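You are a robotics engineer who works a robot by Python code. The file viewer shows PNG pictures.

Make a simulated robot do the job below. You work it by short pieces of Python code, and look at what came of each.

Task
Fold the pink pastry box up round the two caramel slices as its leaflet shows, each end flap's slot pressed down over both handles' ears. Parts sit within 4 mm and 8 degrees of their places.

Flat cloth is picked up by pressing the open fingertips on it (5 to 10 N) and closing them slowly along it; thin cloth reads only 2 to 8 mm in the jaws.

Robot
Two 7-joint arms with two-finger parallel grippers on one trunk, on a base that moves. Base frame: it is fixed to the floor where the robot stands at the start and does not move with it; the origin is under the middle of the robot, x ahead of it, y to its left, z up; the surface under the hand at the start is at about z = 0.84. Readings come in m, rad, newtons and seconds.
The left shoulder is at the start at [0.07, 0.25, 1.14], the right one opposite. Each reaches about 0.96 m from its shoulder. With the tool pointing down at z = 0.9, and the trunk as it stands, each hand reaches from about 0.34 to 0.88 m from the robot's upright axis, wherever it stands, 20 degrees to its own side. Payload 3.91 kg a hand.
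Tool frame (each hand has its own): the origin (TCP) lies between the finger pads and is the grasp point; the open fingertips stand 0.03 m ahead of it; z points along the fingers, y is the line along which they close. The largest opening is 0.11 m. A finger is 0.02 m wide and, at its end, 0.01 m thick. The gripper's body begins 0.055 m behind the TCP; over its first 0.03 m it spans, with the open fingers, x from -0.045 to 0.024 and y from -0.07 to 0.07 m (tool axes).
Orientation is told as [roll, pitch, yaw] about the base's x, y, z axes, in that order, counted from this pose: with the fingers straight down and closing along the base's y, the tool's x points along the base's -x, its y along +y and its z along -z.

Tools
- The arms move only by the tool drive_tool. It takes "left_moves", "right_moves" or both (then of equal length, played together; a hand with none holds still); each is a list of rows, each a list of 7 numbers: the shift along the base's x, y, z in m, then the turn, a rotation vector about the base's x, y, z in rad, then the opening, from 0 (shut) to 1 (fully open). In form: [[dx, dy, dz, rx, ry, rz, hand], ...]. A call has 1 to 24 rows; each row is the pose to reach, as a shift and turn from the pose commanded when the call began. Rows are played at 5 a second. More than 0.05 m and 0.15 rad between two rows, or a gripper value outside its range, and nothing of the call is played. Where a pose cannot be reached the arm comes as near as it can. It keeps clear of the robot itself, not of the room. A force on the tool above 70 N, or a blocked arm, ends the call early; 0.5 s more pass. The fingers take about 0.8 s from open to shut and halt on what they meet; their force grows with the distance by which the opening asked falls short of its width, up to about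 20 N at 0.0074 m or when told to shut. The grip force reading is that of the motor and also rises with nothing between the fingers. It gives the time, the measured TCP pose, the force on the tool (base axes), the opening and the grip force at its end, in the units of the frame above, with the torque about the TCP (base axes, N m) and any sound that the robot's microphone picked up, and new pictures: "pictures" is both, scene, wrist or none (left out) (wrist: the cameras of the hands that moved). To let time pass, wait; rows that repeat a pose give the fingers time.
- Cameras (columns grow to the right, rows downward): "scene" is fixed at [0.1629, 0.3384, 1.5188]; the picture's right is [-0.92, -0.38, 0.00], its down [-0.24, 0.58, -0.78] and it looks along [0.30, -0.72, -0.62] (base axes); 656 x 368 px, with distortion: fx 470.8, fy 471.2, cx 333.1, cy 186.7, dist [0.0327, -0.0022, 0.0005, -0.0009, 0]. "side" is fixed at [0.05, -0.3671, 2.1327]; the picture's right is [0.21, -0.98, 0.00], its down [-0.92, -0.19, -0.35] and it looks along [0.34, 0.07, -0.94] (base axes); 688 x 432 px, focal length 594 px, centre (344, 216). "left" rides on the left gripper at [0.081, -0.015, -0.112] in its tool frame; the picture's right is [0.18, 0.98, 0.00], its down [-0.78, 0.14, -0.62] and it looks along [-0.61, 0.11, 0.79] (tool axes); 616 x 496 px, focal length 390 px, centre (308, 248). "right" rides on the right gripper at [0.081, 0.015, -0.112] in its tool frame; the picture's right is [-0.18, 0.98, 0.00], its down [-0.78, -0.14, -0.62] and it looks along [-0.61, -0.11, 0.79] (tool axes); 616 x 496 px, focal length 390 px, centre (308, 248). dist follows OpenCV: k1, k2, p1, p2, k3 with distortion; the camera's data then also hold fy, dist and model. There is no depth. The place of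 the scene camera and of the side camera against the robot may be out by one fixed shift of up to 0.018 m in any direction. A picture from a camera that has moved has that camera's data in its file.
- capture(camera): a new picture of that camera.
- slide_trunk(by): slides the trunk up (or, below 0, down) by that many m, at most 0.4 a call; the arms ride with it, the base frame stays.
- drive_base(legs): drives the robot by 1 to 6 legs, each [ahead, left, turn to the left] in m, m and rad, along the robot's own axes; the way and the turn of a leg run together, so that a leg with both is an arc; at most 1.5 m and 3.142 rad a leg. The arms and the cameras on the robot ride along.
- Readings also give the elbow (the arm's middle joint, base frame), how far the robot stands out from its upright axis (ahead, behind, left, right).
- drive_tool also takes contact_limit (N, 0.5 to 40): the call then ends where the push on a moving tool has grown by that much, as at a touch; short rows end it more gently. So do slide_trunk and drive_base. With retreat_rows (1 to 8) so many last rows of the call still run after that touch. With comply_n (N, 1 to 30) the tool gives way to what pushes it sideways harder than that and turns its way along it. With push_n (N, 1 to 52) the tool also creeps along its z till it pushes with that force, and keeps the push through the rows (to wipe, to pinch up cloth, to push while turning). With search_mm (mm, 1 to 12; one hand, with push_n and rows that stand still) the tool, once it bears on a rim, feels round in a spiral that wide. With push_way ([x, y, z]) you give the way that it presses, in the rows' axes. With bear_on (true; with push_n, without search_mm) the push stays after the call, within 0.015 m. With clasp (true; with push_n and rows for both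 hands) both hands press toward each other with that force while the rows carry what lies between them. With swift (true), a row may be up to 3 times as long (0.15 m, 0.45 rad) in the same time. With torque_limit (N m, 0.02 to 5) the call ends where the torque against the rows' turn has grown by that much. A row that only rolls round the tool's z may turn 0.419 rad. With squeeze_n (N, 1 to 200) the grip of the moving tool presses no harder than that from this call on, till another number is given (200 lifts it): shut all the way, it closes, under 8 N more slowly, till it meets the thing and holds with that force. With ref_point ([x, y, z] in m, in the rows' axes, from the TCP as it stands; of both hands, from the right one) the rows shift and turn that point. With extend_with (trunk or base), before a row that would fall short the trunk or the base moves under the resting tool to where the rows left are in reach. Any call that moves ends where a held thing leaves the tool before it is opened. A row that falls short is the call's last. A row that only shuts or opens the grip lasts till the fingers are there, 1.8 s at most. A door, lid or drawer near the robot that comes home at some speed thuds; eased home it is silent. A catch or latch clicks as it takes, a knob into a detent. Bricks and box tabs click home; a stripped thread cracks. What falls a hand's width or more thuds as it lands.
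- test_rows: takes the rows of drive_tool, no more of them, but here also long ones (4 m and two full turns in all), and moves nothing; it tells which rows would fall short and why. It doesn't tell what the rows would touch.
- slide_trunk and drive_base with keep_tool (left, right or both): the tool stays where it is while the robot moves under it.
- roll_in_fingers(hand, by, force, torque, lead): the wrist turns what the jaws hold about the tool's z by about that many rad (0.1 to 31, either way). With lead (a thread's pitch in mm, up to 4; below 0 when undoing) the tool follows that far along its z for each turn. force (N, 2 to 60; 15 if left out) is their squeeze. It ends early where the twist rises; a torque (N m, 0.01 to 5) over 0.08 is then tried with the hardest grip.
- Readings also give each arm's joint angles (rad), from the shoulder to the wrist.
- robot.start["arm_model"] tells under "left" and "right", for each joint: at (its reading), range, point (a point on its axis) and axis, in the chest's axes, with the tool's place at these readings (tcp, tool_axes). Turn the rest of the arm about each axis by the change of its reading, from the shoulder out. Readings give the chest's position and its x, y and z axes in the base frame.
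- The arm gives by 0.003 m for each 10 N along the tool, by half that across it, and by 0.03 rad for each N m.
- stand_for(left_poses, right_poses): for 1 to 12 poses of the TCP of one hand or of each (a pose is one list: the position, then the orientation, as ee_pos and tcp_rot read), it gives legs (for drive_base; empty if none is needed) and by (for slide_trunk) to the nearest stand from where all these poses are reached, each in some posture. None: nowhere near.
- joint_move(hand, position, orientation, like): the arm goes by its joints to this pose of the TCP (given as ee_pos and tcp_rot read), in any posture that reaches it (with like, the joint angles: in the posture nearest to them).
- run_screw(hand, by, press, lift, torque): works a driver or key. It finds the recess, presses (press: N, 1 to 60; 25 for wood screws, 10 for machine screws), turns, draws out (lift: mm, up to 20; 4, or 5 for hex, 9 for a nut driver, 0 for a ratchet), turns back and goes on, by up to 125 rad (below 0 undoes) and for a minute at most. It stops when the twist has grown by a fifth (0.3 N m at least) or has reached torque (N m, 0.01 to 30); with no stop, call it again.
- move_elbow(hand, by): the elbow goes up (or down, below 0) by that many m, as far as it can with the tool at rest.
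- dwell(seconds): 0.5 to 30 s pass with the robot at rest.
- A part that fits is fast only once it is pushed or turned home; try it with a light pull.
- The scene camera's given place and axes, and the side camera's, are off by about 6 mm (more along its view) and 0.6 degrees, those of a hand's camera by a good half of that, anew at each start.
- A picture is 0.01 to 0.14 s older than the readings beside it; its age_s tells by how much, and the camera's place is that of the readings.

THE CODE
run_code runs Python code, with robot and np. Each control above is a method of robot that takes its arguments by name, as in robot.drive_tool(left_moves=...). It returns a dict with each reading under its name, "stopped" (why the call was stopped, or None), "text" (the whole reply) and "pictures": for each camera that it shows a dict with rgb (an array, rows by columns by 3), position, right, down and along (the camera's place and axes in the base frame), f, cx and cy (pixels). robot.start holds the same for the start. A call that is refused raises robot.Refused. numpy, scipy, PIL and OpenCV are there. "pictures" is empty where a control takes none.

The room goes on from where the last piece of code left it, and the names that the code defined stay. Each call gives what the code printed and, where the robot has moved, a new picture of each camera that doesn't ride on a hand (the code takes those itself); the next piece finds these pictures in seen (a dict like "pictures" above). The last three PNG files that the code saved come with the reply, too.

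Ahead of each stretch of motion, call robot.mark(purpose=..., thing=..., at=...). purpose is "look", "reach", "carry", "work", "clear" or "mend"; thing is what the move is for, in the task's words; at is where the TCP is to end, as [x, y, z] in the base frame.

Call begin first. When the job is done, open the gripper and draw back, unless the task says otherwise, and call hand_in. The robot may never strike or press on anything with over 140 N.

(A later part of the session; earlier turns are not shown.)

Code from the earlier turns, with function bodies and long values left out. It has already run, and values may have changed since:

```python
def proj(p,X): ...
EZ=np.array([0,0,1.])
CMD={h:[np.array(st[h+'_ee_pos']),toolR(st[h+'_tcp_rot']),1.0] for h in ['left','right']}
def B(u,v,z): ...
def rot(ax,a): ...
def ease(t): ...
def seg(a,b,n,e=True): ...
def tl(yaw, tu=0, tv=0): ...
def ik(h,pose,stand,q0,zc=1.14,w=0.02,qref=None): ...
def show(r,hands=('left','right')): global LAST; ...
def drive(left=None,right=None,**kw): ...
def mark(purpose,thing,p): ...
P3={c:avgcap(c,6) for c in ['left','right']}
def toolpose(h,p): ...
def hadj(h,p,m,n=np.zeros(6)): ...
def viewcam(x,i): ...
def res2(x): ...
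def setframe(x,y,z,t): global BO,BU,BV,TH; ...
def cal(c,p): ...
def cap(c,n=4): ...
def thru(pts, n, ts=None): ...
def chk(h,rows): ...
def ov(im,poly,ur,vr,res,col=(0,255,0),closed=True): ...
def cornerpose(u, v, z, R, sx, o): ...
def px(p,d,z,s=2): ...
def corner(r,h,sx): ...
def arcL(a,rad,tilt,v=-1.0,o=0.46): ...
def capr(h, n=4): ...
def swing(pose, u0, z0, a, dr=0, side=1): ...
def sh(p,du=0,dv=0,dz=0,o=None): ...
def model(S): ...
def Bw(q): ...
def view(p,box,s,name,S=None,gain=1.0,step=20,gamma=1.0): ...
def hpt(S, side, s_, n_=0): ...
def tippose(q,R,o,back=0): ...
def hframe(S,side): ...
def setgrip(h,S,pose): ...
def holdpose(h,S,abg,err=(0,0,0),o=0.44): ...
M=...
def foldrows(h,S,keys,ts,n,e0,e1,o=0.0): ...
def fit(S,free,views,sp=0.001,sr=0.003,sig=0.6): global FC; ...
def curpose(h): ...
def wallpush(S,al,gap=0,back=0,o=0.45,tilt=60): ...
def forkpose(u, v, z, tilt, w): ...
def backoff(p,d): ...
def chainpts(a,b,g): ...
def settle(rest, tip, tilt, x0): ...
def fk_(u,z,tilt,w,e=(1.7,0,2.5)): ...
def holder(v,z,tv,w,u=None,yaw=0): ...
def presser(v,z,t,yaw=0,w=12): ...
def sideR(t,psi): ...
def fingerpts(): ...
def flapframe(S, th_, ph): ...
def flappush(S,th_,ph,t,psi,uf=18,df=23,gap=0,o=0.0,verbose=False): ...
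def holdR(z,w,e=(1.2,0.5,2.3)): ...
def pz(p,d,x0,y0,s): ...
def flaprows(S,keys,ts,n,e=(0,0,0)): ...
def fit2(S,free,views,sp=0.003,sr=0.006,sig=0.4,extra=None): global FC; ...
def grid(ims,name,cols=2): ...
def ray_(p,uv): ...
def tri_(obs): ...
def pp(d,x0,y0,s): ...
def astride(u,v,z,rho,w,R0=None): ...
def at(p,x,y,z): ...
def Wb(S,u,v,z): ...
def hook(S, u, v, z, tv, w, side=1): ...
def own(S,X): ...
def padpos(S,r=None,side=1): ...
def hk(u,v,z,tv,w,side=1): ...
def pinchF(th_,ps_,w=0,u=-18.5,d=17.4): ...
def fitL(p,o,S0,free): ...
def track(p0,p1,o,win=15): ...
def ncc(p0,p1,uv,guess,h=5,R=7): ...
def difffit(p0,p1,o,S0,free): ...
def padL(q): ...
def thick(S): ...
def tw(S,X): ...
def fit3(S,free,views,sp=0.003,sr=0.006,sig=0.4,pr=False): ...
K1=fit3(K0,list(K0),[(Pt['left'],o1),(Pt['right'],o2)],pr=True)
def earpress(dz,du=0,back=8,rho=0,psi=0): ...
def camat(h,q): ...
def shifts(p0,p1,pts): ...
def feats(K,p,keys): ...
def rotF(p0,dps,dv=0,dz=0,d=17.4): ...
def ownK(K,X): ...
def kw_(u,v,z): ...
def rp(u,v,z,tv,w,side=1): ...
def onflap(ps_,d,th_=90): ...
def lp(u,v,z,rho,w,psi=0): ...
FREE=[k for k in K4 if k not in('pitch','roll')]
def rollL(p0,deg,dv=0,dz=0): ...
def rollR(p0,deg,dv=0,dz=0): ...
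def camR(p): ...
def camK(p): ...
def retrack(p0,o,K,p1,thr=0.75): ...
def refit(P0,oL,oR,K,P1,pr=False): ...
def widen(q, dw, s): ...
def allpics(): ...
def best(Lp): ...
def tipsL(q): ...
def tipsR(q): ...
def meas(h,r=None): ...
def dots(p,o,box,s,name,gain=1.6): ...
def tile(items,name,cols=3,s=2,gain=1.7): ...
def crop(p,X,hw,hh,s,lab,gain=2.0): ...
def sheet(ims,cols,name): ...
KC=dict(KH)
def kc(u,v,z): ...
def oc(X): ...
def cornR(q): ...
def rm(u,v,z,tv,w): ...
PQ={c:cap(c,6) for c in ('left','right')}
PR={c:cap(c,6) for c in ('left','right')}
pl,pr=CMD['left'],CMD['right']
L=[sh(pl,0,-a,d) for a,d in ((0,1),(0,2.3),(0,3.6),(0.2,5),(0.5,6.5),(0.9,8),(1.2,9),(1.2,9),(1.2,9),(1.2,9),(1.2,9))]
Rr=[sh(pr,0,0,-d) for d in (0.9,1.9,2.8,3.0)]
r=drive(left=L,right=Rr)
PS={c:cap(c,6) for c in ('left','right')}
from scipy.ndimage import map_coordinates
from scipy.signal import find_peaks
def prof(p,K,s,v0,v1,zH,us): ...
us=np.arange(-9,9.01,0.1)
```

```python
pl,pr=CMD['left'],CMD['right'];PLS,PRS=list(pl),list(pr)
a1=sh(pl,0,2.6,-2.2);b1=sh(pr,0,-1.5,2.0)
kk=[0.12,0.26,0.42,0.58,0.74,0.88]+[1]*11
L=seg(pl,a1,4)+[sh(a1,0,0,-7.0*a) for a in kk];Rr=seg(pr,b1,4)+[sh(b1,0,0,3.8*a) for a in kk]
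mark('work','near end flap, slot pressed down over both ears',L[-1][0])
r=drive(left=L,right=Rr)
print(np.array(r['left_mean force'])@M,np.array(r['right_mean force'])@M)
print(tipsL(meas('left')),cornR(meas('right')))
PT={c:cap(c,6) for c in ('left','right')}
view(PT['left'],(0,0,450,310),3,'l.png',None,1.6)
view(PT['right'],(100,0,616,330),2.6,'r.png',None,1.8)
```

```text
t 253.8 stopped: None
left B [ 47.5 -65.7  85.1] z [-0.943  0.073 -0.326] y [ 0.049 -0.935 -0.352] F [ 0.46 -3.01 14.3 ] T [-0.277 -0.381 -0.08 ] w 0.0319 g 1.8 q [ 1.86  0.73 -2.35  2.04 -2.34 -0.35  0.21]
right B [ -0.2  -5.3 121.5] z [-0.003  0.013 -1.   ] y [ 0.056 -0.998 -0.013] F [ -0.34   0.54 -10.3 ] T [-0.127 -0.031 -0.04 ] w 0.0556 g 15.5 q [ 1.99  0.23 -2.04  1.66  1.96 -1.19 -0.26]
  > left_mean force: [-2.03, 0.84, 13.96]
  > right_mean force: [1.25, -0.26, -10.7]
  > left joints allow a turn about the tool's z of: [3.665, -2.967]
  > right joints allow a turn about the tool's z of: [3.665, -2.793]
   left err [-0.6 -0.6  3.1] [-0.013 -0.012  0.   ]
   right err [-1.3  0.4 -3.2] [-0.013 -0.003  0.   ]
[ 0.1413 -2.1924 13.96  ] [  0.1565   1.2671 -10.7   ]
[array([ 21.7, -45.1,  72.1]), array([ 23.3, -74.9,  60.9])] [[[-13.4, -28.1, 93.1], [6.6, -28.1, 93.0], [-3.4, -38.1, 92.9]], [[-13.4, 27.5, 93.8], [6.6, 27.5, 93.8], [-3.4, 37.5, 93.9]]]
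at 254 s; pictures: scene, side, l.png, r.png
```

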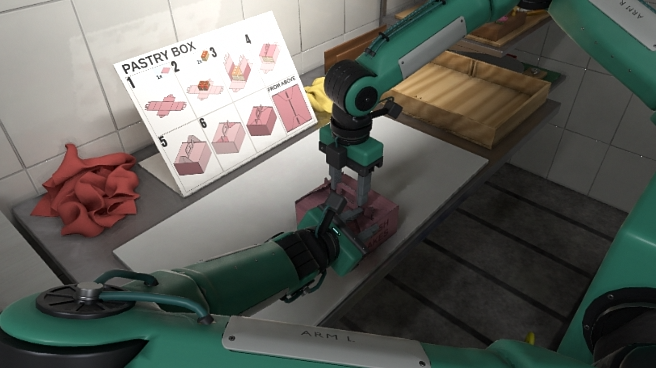

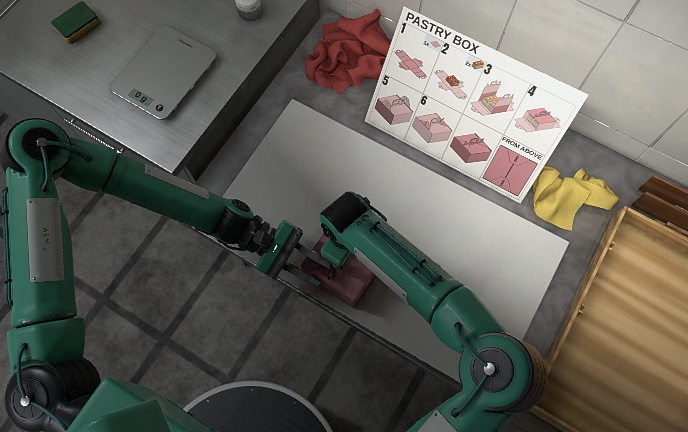

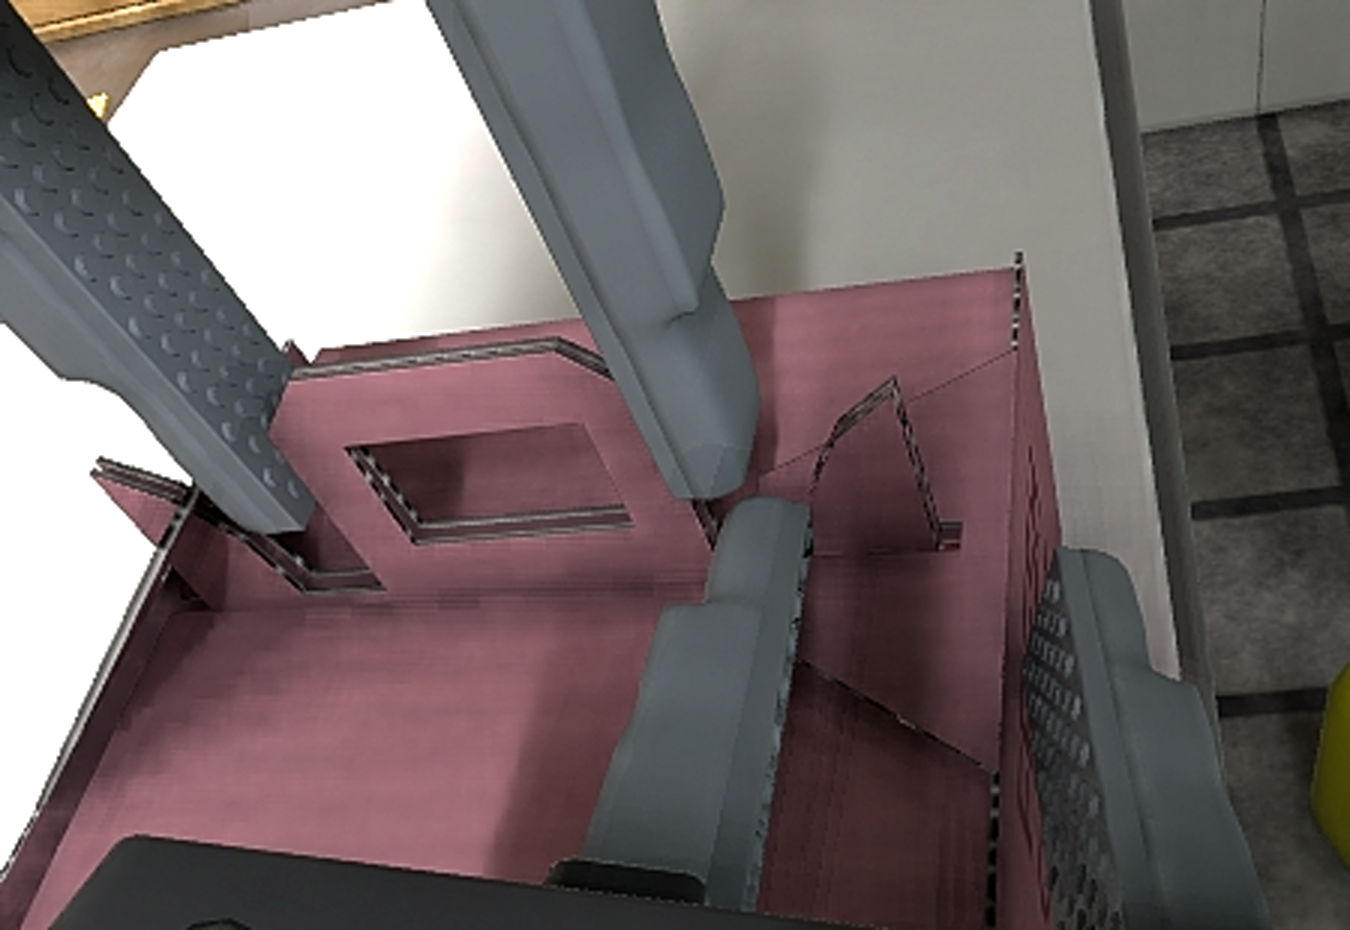

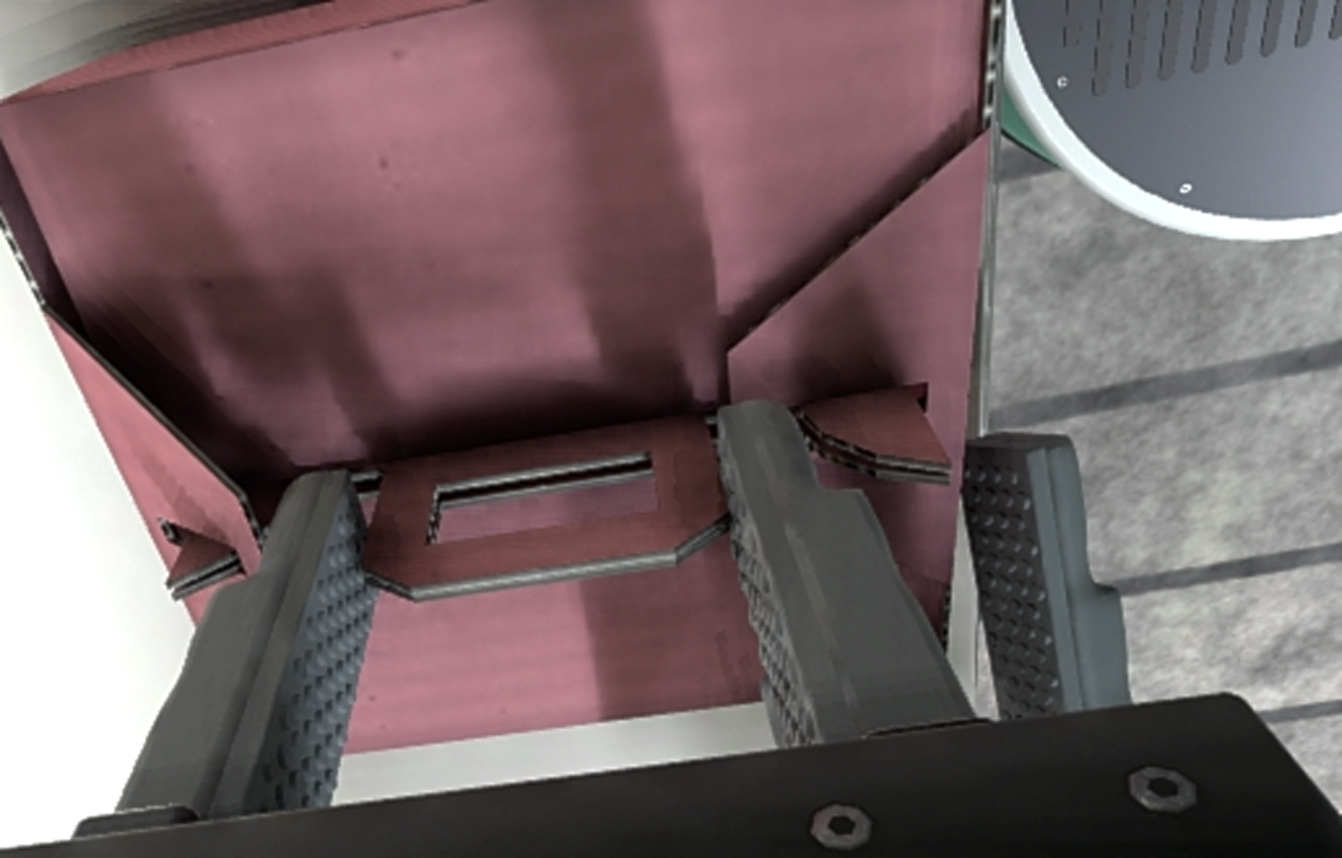

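```python
oLT=pp({('top',1,-1,1):(556,349),('ch',1,1,1):(270,430),('hole0',1,1,1):(413,544),('hole0',1,-1,1):(634,526),('hole1',1,1,1):(345,448),('hole1',1,-1,1):(584,422),('ear',1,1,1):(90,472),('ear',1,-1,1):(890,388),('hroot',1,1,1):(385,589),('ft',-1,-1,1):(762,477),('s0',-1,-1,1):(963,521),('s0',1,-1,1):(961,548),('fb',-1,-1,1):(1013,351),('fb',1,-1,1):(994,771),('ew',-1,-1,0):(1019,253),('w',-1,-1,1):(1014,267),('w',-1,1,1):(321,348),('ew',-1,1,0):(290,341)},0,0,3)
oRT=pp({('fb',-1,-1,1):(989,130),('ft',-1,-1,1):(728,352),('s0',-1,-1,1):(927,382),('s0',1,-1,1):(926,409),('ear',-1,-1,1):(948,466),('hole0',-1,1,1):(433,485),('hole0',-1,-1,1):(650,452),('hole1',-1,1,1):(425,546),('top',-1,1,1):(414,590),('top',-1,-1,1):(675,556),('ear',-1,1,1):(166,586),('fb',-1,1,1):(47,308),('ft',-1,1,1):(244,501),('s0',-1,1,1):(160,519)},100,0,2.6)
K0_=dict(KC);K0_.update(eF=85,fF=140,fN=179,zL=70,zR=70)
KT=fit3(K0_,FREE+['pitch'],[(PT['left'],oLT),(PT['right'],oRT)],pr=True)
for P_ in (PS,PR,PQ): refit(PT,oLT,oRT,KT,P_,False)
```

```text
rms 0.89 {'du': '4.4+-2.2', 'dv': '-3.3+-2.3', 'dz': '-0.8+-2.2', 'yaw': '-3.1+-0.3', 'uL': '1.2+-0.4', 'uR': '2.9+-0.3', 'zL': '70.5+-0.4', 'zR': '71.1+-0.4', 'gL': '94.3+-0.5', 'gR': '92.0+-0.6', 'eN': '89.8+-0.1', 'fN': '177.9+-0.4', 'eF': '89.0+-0.2', 'fF': '139.3+-0.4', 'pitch': '0.5+-0.3'} [-0.1 -0.4 -0.1  0.5 -0.5 -0.4  0.1  0.4  0.1 -0.1  0.4  0.4]
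[(('ch', 1, 1, 1), [0.1, 2.4]), (('hole1', 1, 1, 1), [-2.0, -2.8]), (('hole1', 1, -1, 1), [-0.8, -2.1]), (('ear', 1, -1, 1), [-0.2, 1.7]), (('hroot', 1, 1, 1), [1.1, 0.6]), (('fb', 1, -1, 1), [1.6, -0.6]), (('s0', 1, -1, 1), [-0.4, 1.0]), (('hole0', -1, -1, 1), [0.0, -1.3]), (('hole1', -1, 1, 1), [-0.5, 2.0]), (('top', -1, 1, 1), [-1.4, 1.0]), (('top', -1, -1, 1), [0.6, -1.3]), (('s0', -1, 1, 1), [1.0, -0.7])]
14 18 14 14
rms 1.21 {'du': '4.0+-2.2', 'dv': '-1.4+-2.1', 'dz': '-0.5+-2.3', 'yaw': '-3.0+-0.3', 'uL': '1.5+-0.5', 'uR': '2.8+-0.3', 'zL': '69.9+-0.5', 'zR': '70.7+-0.5', 'gL': '93.7+-0.6', 'gR': '91.6+-0.6', 'eN': '87.1+-0.1', 'fN': '173.1+-0.7', 'eF': '88.7+-0.2', 'fF': '140.7+-0.4'} [ 0.1 -0.2 -0.4 -0.6 -0.7 -0.3 -0.2  0.2  0.4 -1.1 -0.2  0.4]
17 18 14 14
rms 1.05 {'du': '4.2+-2.2', 'dv': '-2.2+-2.1', 'dz': '-0.4+-2.4', 'yaw': '-3.2+-0.3', 'uL': '0.4+-0.4', 'uR': '3.0+-0.3', 'zL': '68.8+-0.5', 'zR': '71.2+-0.5', 'gL': '93.7+-0.6', 'gR': '91.4+-0.6', 'eN': '88.6+-0.1', 'fN': '177.3+-0.4', 'eF': '88.3+-0.2', 'fF': '141.6+-0.4'} [ 0.1 -0.  -0.8 -0.9 -1.3 -0.2 -0.1  0.   0.8 -0.1  0.6  0.2]
16 18 13 14
rms 1.03 {'du': '3.9+-2.2', 'dv': '-2.5+-2.2', 'dz': '0.0+-2.5', 'yaw': '-3.3+-0.3', 'uL': '0.7+-0.4', 'uR': '3.1+-0.3', 'zL': '67.7+-0.5', 'zR': '70.7+-0.5', 'gL': '93.3+-0.5', 'gR': '91.4+-0.6', 'eN': '88.4+-0.1', 'fN': '178.7+-0.4', 'eF': '87.5+-0.2', 'fF': '145.1+-0.4'} [-0.5 -0.  -0.9 -0.8 -1.2 -0.7  0.5  0.   0.9 -0.7  0.7  0.5]
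at 254 s; pictures: none, as the robot has not moved
```

```python
pl,pr=CMD['left'],CMD['right']
eL=sh(pl,0,-1.0,6.0);eR=sh(pr,0,0,-3.8)
mark('work','near end flap, light pull on the fit',eR[0])
r=drive(left=seg(pl,eL,4)+[eL]*2,right=seg(pr,eR,4)+[eR]*2)
print(np.array(r['left_mean force'])@M,np.array(r['right_mean force'])@M)
e2=sh(eR,0,0,-4.0)
r=drive(right=seg(eR,e2,5)+[e2]*2,contact_limit=5);show(r,['left'])
print(tipsL(meas('left')),cornR(meas('right')))
PU={c:cap(c,6) for c in ('left','right')}
view(PU['left'],(0,0,450,310),3,'l.png',None,1.6)
view(PU['right'],(100,0,616,330),2.6,'r.png',None,1.8)
KU,_,_=refit(PT,oLT,oRT,KT,PU,False)
```

```text
t 255.2 stopped: None
left B [ 48.4 -67.6  88.5] z [-0.938  0.076 -0.338] y [ 0.047 -0.939 -0.341] F [-0.47  0.16  2.2 ] T [-0.019 -0.057  0.02 ] w 0.0311 g 0.4 q [ 1.88  0.72 -2.36  2.05 -2.34 -0.34  0.23]
right B [  0.1  -5.6 121.8] z [-0.     0.008 -1.   ] y [ 0.053 -0.999 -0.008] F [ 0.26  0.76 -2.6 ] T [-0.06  -0.022 -0.01 ] w 0.0553 g 16.0 q [ 1.99  0.24 -2.04  1.67  1.96 -1.19 -0.26]
  > left_mean force: [-0.26, 0.2, 1.51]
  > right_mean force: [0.12, -0.45, -3.72]
  > left joints allow a turn about the tool's z of: [3.665, -2.967]
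  > right joints allow a turn about the tool's z of: [3.665, -2.793]
   left err [ 0.3 -1.6  0.5] [-0.001  0.     0.007]
   right err [-1.   0.1  0.9] [-0.008 -0.     0.003]
[ 0.1056 -0.3106  1.51  ] [-0.3874  0.2586 -3.72  ]
t 256.9 stopped: None
right B [  1.   -6.1 116.3] z [ 0.002  0.006 -1.   ] y [ 0.057 -0.998 -0.006] F [-0.59  1.05  0.5 ] T [ 0.076  0.006 -0.01 ] w 0.0553 g 15.7 q [ 1.98  0.23 -2.04  1.67  1.95 -1.19 -0.26]
  > left_mean force: [-0.05, 0.05, 0.43]
  > right_mean force: [1.02, -0.54, 0.95]
  > right joints allow a turn about the tool's z of: [3.665, -2.793]
   right err [-0.1 -0.4 -0.6] [-0.006  0.002 -0.001]
t 256.9 stopped: None
left B [ 48.3 -67.8  88.2] z [-0.937  0.075 -0.341] y [ 0.049 -0.939 -0.341] F [-0.16 -0.47  0.1 ] T [ 0.003 -0.022 -0.01 ] w 0.031 g 0.1 q [ 1.88  0.72 -2.36  2.05 -2.34 -0.34  0.23]
  > left_mean force: [-0.05, 0.05, 0.43]
  > right_mean force: [1.02, -0.54, 0.95]
  > right joints allow a turn about the tool's z of: [3.665, -2.793]
[array([ 22.9, -47.7,  74.5]), array([ 24.4, -76.8,  63.9])] [[[-12.1, -29.1, 88.0], [7.9, -29.0, 88.1], [-2.1, -39.0, 88.0]], [[-12.2, 26.2, 88.4], [7.8, 26.3, 88.4], [-2.2, 36.3, 88.5]]]
7 18 13 14
rms 2.19 {'du': '5.4+-2.5', 'dv': '-4.2+-2.2', 'dz': '-0.0+-2.4', 'yaw': '-3.7+-0.3', 'uL': '1.2+-20.0', 'uR': '3.9+-0.4', 'zL': '70.5+-20.0', 'zR': '69.7+-0.8', 'gL': '94.3+-20.0', 'gR': '90.2+-0.9', 'eN': '88.3+-0.3', 'fN': '184.2+-1.0', 'eF': '86.7+-0.5', 'fF': '138.7+-1.0'} [-0.1  0.8 -0.4 -1.8 -1.7 -1.1  0.1 -0.8  0.4  3.8  1.1  1. ]
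at 257 s; pictures: scene, side, l.png, r.png
```

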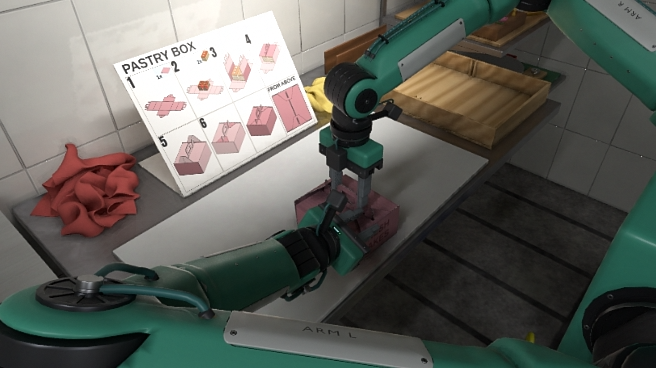

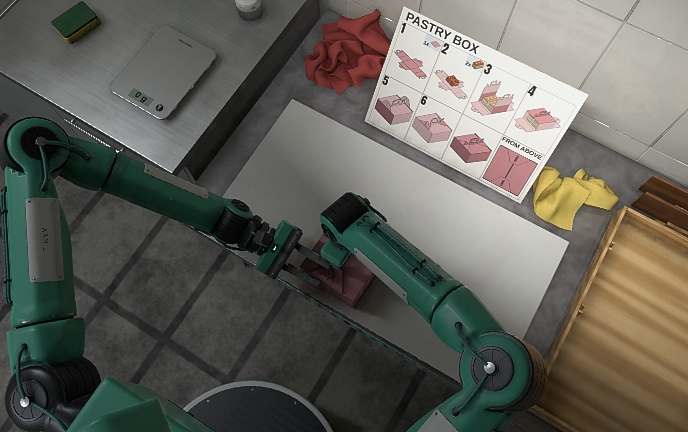

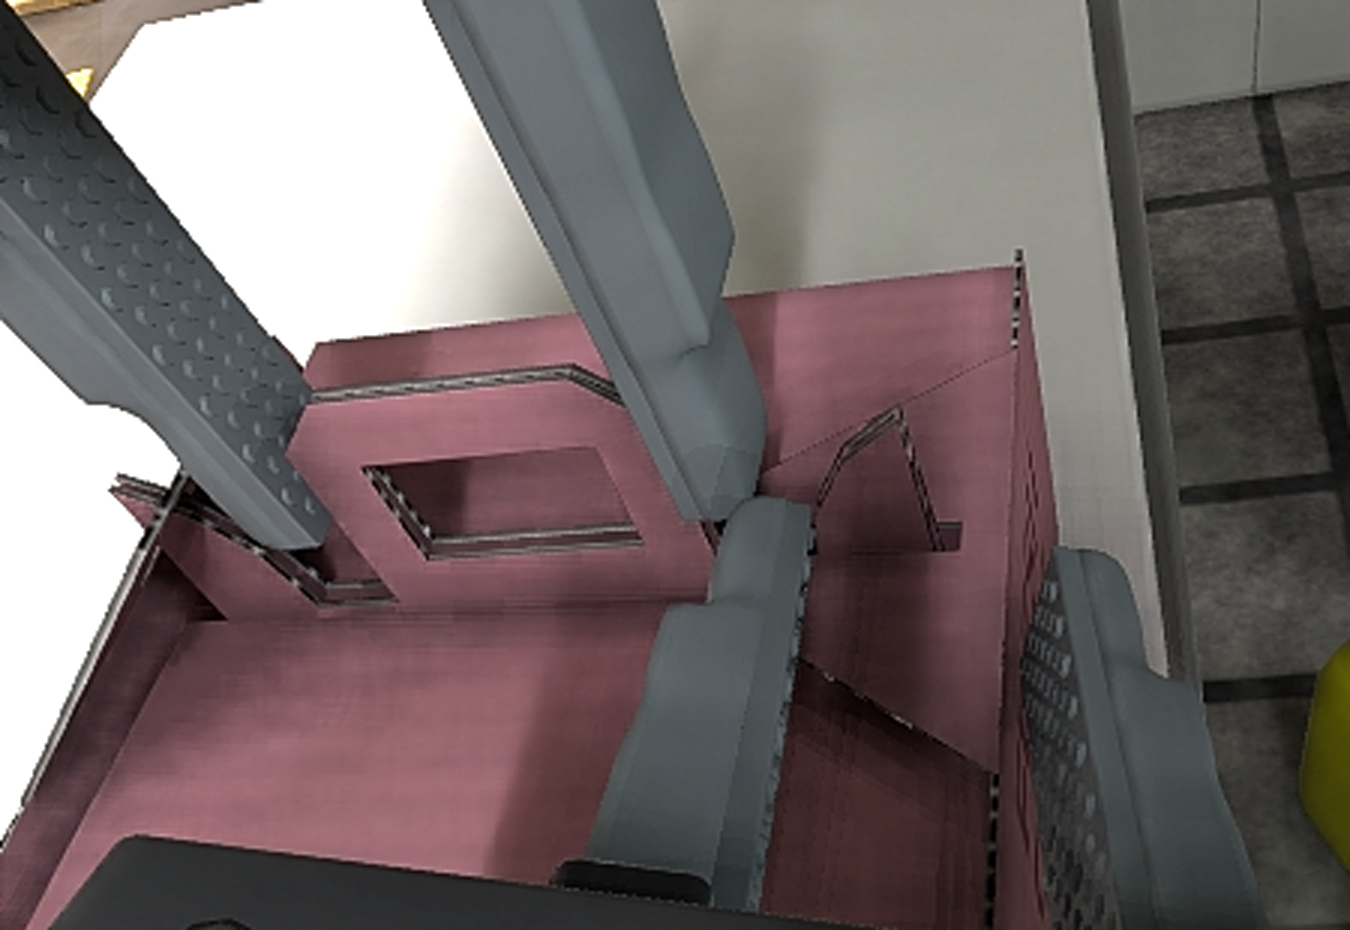

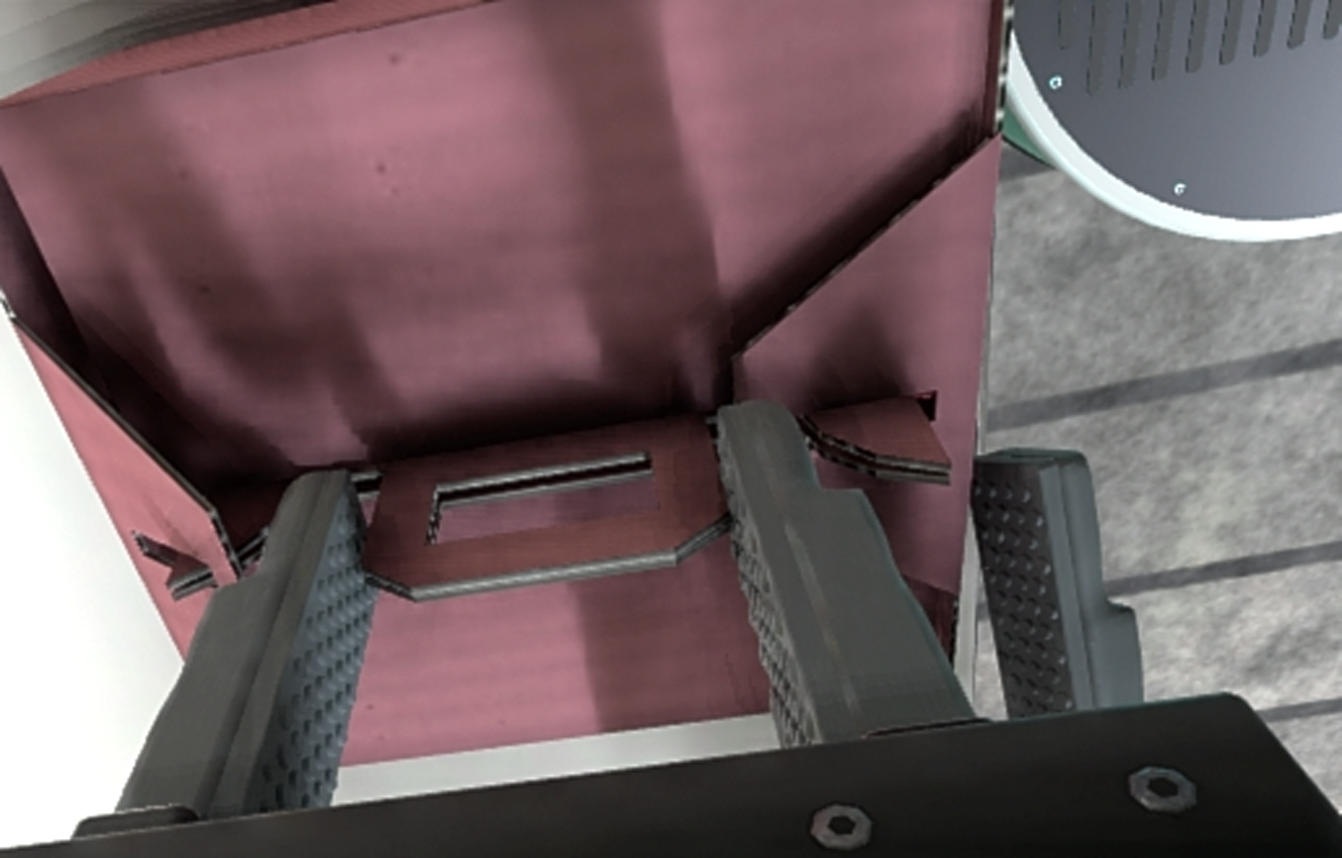

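```python
pl,pr=CMD['left'],CMD['right']
eL=sh(pl,0,-1.0,-1.3)
L=seg(pl,eL,3)+[eL]*8;Rr=[pr]*3+[sh(pr,0,0,0,o=62/110)]*8
mark('work','near end flap, slot over both ears',eL[0])
r=drive(left=L,right=Rr)
print(np.array(r['left_mean force'])@M,np.array(r['right_mean force'])@M)
print(tipsL(meas('left')),cornR(meas('right')))
PV={c:cap(c,6) for c in ('left','right')}
view(PV['left'],(0,0,450,310),3,'l.png',None,1.6)
view(PV['right'],(100,0,616,330),2.6,'r.png',None,1.8)
KV,_,_=refit(PT,oLT,oRT,KT,PV,False)
def gaps(P_,K=KC,zH=71.5):
    o=[]
    for c in ('left','right'):
        p=P_[c];a=prof(p,K,11.5,-10,10,zH,us);gq=a[:,1]-0.55*a[:,0]
        pk,pr_=find_peaks(gq,prominence=2);pk=pk[np.argsort(-pr_['prominences'])[:2]];pk.sort()
        cen=[(us[max(0,i-8):i+9]*(gq[max(0,i-8):i+9]-gq[max(0,i-8):i+9].min())).sum()/(gq[max(0,i-8):i+9]-gq[max(0,i-8):i+9].min()).sum() for i in pk]
        d=ownK(K,p['position'])-[0,0,zH+11.5];o.append((cen[-1]-cen[0],d[0]/d[2]))
    h=(o[1][0]-o[0][0])/(o[0][1]-o[1][1]);print('spacing %.2f  zL-zR %.2f'%(o[0][0]+h*o[0][1],h))
gaps(PV);gaps(PT)
```

```text
t 259.4 stopped: None
left B [ 48.8 -67.6  85.8] z [-0.938  0.074 -0.338] y [ 0.048 -0.939 -0.34 ] F [-0.09  0.03  1.  ] T [-0.013 -0.038 -0.01 ] w 0.0311 g 0.5 q [ 1.87  0.72 -2.36  2.05 -2.34 -0.34  0.22]
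right B [  1.1  -5.7 116.4] z [ 0.001  0.006 -1.   ] y [ 0.057 -0.998 -0.006] F [-0.1  -0.28 -0.6 ] T [-0.016  0.016  0.   ] w 0.0624 g 0.1 q [ 1.98  0.23 -2.04  1.66  1.96 -1.19 -0.26]
  > left_mean force: [-0.12, 0.18, 0.75]
  > right_mean force: [0.22, -0.19, -0.04]
  > left joints allow a turn about the tool's z of: [3.665, -2.967]
  > right joints allow a turn about the tool's z of: [3.665, -2.793]
   left err [ 0.7 -0.5 -0.9] [-0.     0.     0.006]
   right err [ 0.  -0.  -0.5] [-0.006  0.001 -0.001]
[ 0.1317 -0.1716  0.75  ] [-0.109   0.2695 -0.04  ]
[array([ 23.4, -47.4,  72.1]), array([ 24.9, -76.6,  61.6])] [[[-12.0, -32.2, 88.1], [8.0, -32.2, 88.2], [-2.0, -42.2, 88.1]], [[-12.1, 30.2, 88.5], [7.9, 30.2, 88.5], [-2.1, 40.2, 88.6]]]
16 18 12 14
rms 1.22 {'du': '4.0+-2.2', 'dv': '-2.8+-2.2', 'dz': '0.4+-2.3', 'yaw': '-3.1+-0.3', 'uL': '1.1+-0.4', 'uR': '3.5+-0.3', 'zL': '66.5+-0.4', 'zR': '68.0+-0.5', 'gL': '93.9+-0.5', 'gR': '92.4+-0.6', 'eN': '89.7+-0.1', 'fN': '182.3+-0.8', 'eF': '86.7+-0.2', 'fF': '139.1+-0.7'} [ 0.   0.2 -0.4 -0.8 -1.  -0.5 -0.  -0.2  0.4  0.9 -0.6  0.5]
spacing 3.20  zL-zR -0.07
spacing 3.03  zL-zR -0.02
at 259 s; pictures: scene, side, l.png, r.png
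```

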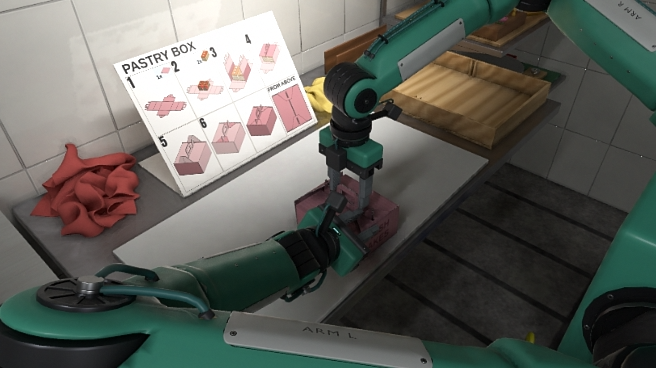

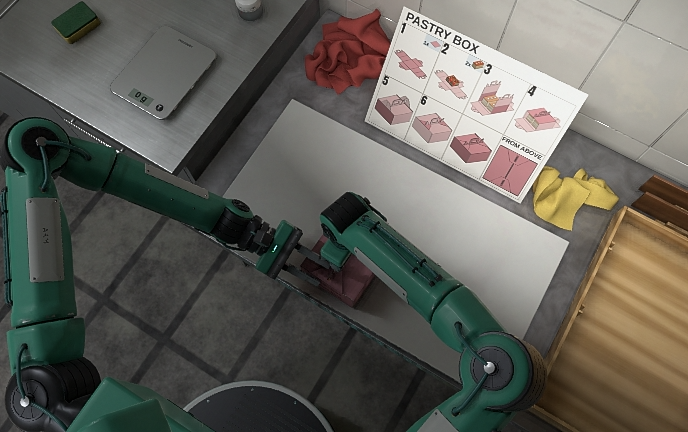

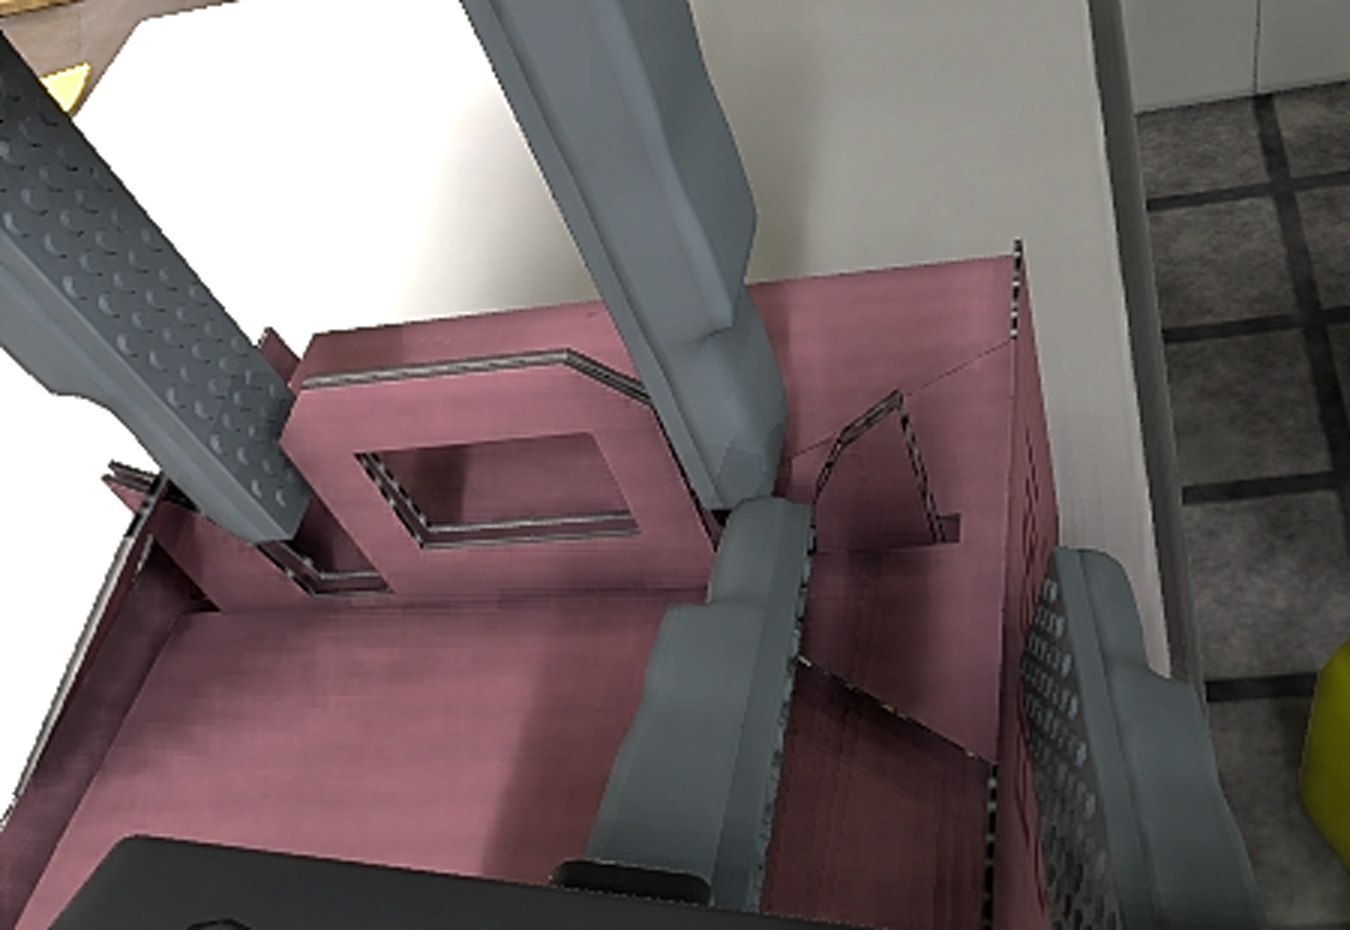

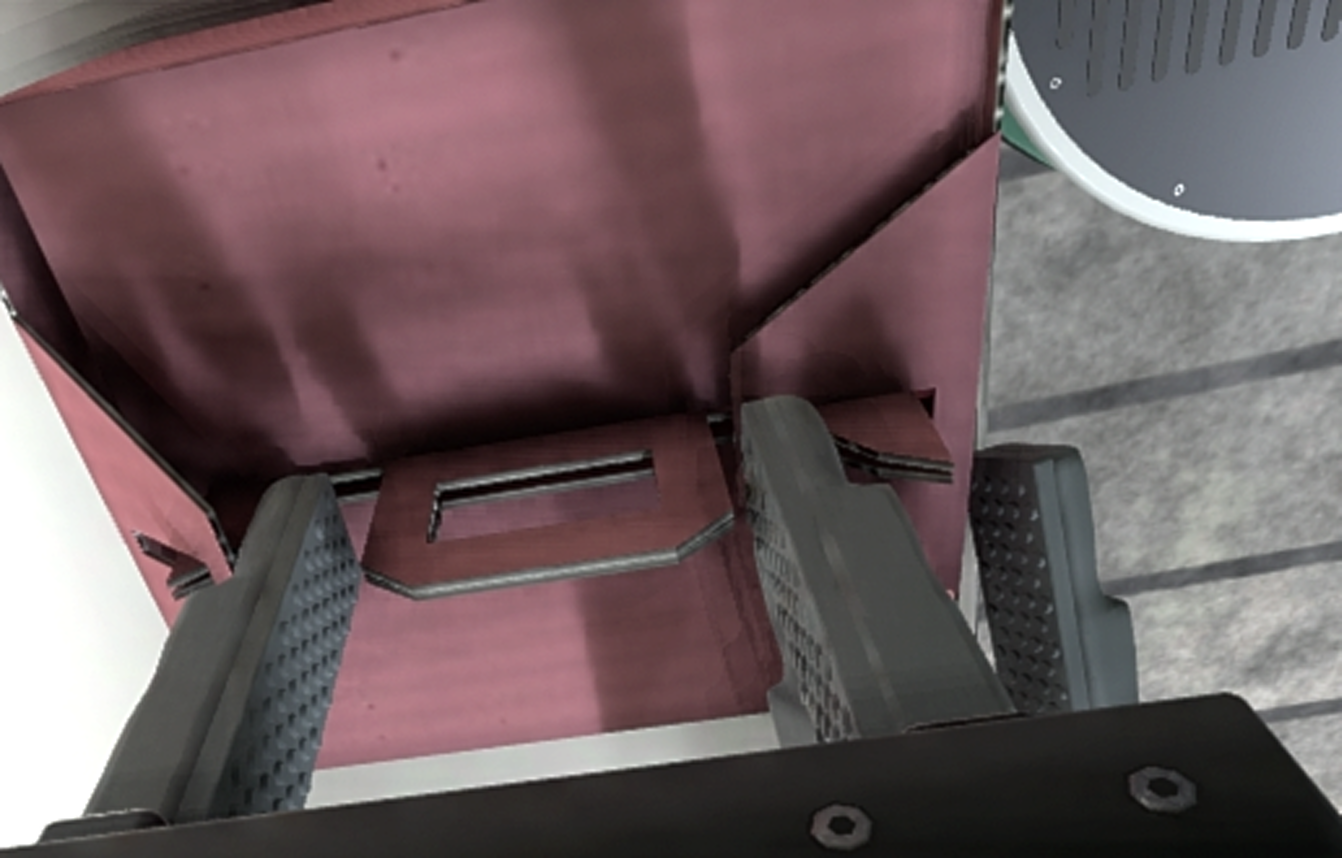

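```python
pl=CMD['left']
L=[sh(pl,0,-a,d) for a,d in ((0.2,0.8),(0.6,1.8),(1.2,3.2),(1.8,4.8),(2.4,6),(2.6,6.5),(2.6,6.5),(2.6,6.5),(2.6,6.5),(2.6,6.5))]
mark('work','near end flap, check that it holds',L[-1][0])
r=drive(left=L)
print(np.array(r['left_mean force'])@M,np.array(r['right_mean force'])@M)
print(tipsL(meas('left')))
PW={c:cap(c,6) for c in ('left','right')}
view(PW['left'],(0,0,450,310),3,'l.png',None,1.6)
view(PW['right'],(100,0,616,330),2.6,'r.png',None,1.8)
KW,_,_=refit(PT,oLT,oRT,KT,PW,False);gaps(PW)
```

```text
t 261.5 stopped: None
left B [ 47.8 -69.6  91.7] z [-0.937  0.077 -0.34 ] y [ 0.047 -0.939 -0.341] F [-0.76 -0.37  1.  ] T [ 0.009 -0.003  0.   ] w 0.031 g 0.0 q [ 1.89  0.72 -2.36  2.06 -2.33 -0.34  0.23]
  > left_mean force: [0.12, 0.27, 0.32]
  > right_mean force: [-0.07, 0.19, 0.13]
  > left joints allow a turn about the tool's z of: [3.665, -2.967]
   left err [-0.2  0.1 -1.5] [-0.002  0.003  0.008]
[0.2943 0.0266 0.32  ] [ 0.1573 -0.1275  0.13  ]
[array([ 22.4, -49.4,  78. ]), array([ 23.9, -78.5,  67.4])]
15 18 12 14
rms 0.87 {'du': '2.7+-2.2', 'dv': '-3.6+-2.2', 'dz': '-0.6+-2.2', 'yaw': '-3.0+-0.3', 'uL': '2.2+-0.4', 'uR': '2.8+-0.3', 'zL': '70.7+-0.5', 'zR': '71.1+-0.5', 'gL': '94.1+-0.5', 'gR': '92.2+-0.6', 'eN': '89.2+-0.1', 'fN': '172.0+-0.7', 'eF': '88.8+-0.2', 'fF': '143.1+-19.8'} [ 0.3 -0.3 -0.3 -0.3 -0.5 -0.5 -0.3  0.3  0.3 -1.7 -0.4  0.7]
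spacing 3.21  zL-zR 0.02
at 262 s; pictures: scene, side, l.png, r.png
```

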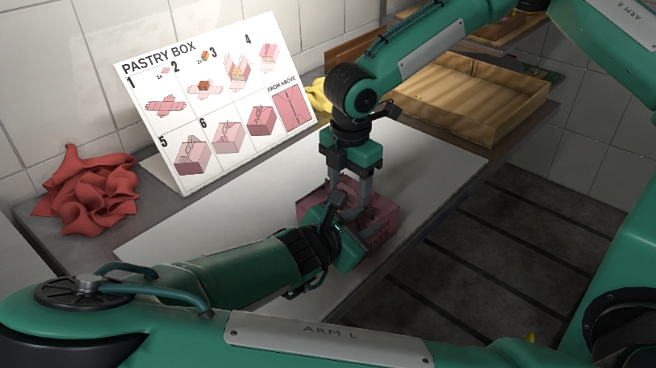

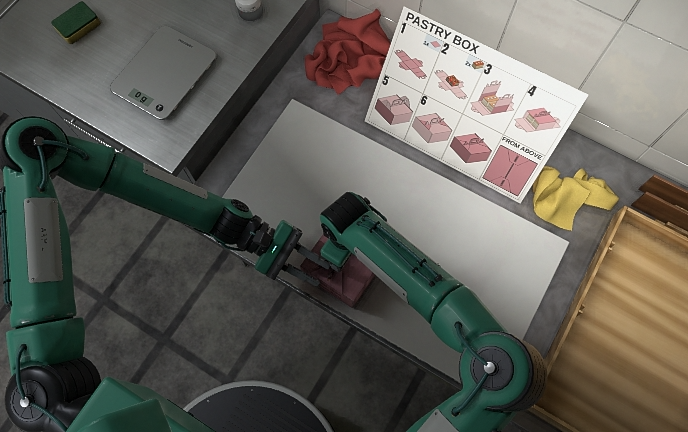

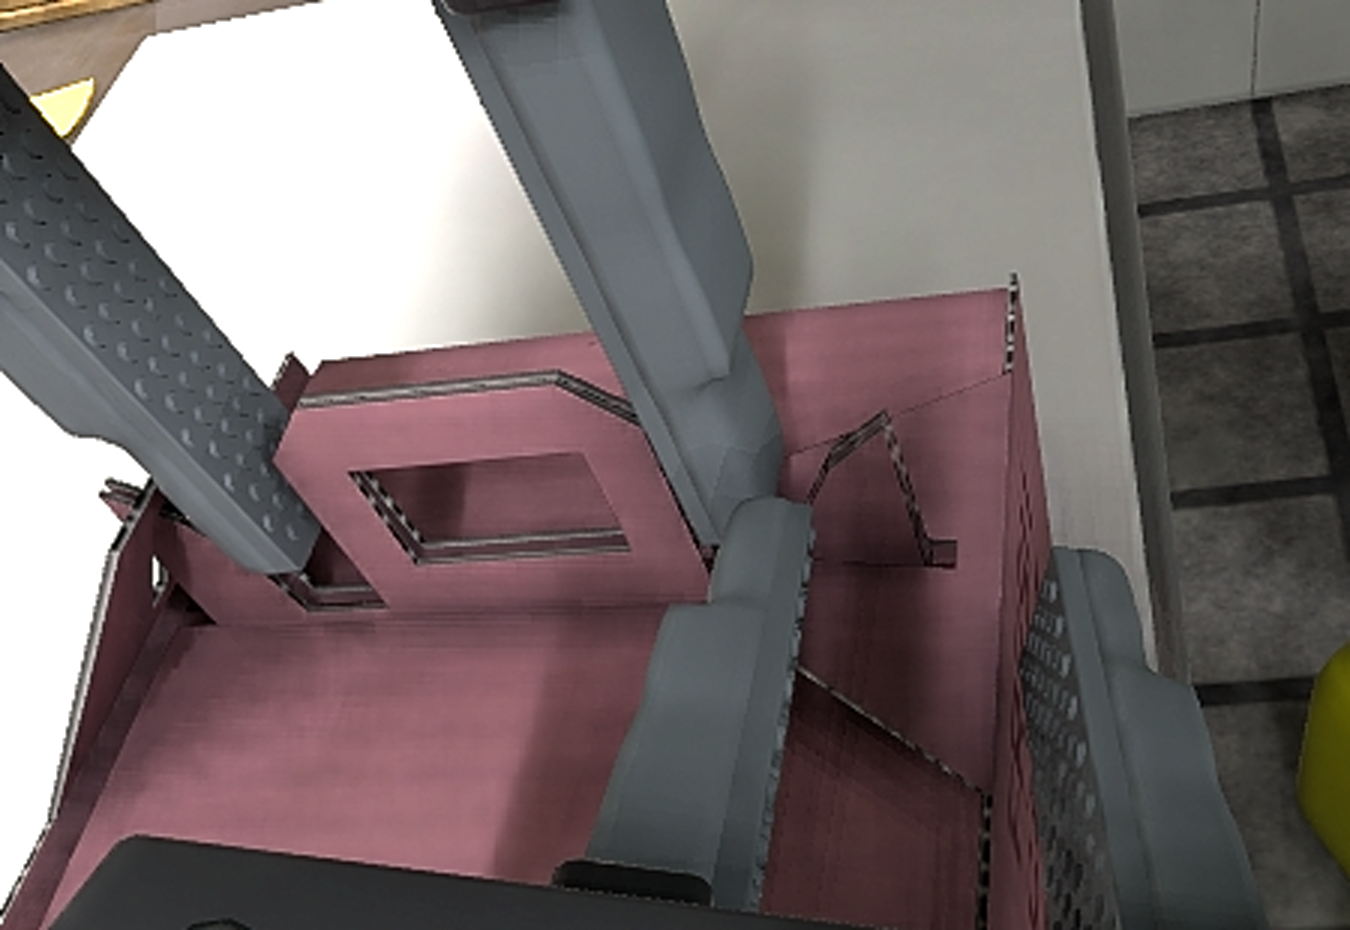

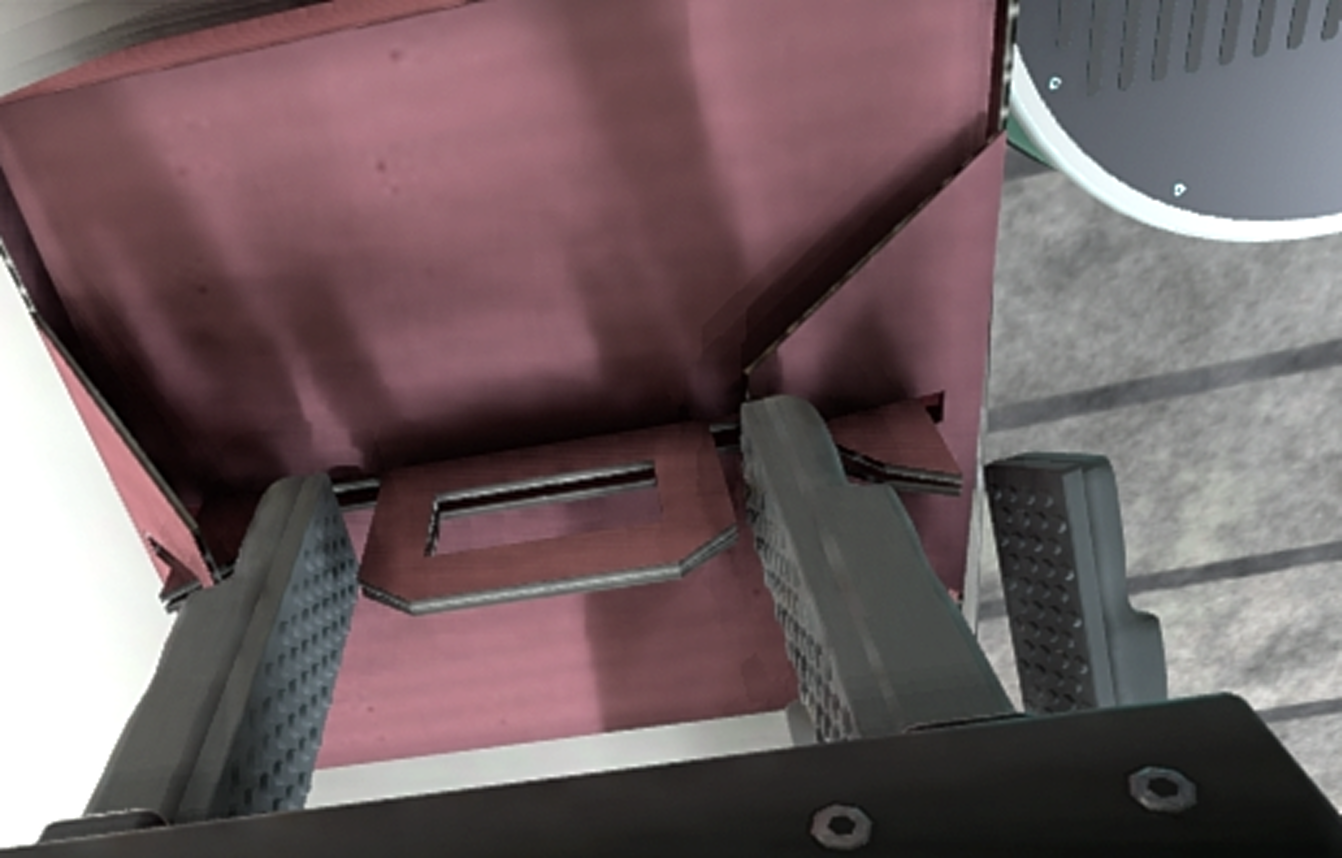

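```python
pl=CMD['left']
L=[sh(pl,0,-a,d) for a,d in ((0.4,1.2),(1.0,2.8),(1.6,4.3),(1.8,5),(1.8,5),(1.8,5),(1.8,5),(1.8,5),(1.8,5))]
mark('work','near end flap, check that it holds',L[-1][0])
r=drive(left=L)
print(np.array(r['left_mean force'])@M,np.array(r['right_mean force'])@M)
print(tipsL(meas('left')))
PX={c:cap(c,6) for c in ('left','right')}
view(PX['left'],(0,0,450,310),3,'l.png',None,1.6)
view(PX['right'],(100,0,616,330),2.6,'r.png',None,1.8)
gaps(PX)
```

```text
t 263.4 stopped: None
left B [ 48.2 -71.6  96.9] z [-0.937  0.075 -0.341] y [ 0.049 -0.939 -0.341] F [0.38 0.19 1.1 ] T [-0.022 -0.003 -0.03 ] w 0.0308 g 0.0 q [ 1.9   0.73 -2.36  2.07 -2.33 -0.33  0.24]
  > left_mean force: [-0.02, 0.15, 0.11]
  > right_mean force: [-0.03, -0.11, -0.24]
  > left joints allow a turn about the tool's z of: [3.665, -2.967]
   left err [ 0.1 -0.2 -1.3] [-0.002  0.004  0.006]
[ 0.1356 -0.0673  0.11  ] [-0.1138  0.007  -0.24  ]
[array([ 22.8, -51.5,  83.1]), array([ 24.3, -80.4,  72.6])]
spacing 3.31  zL-zR 0.02
at 263 s; pictures: scene, side, l.png, r.png
```

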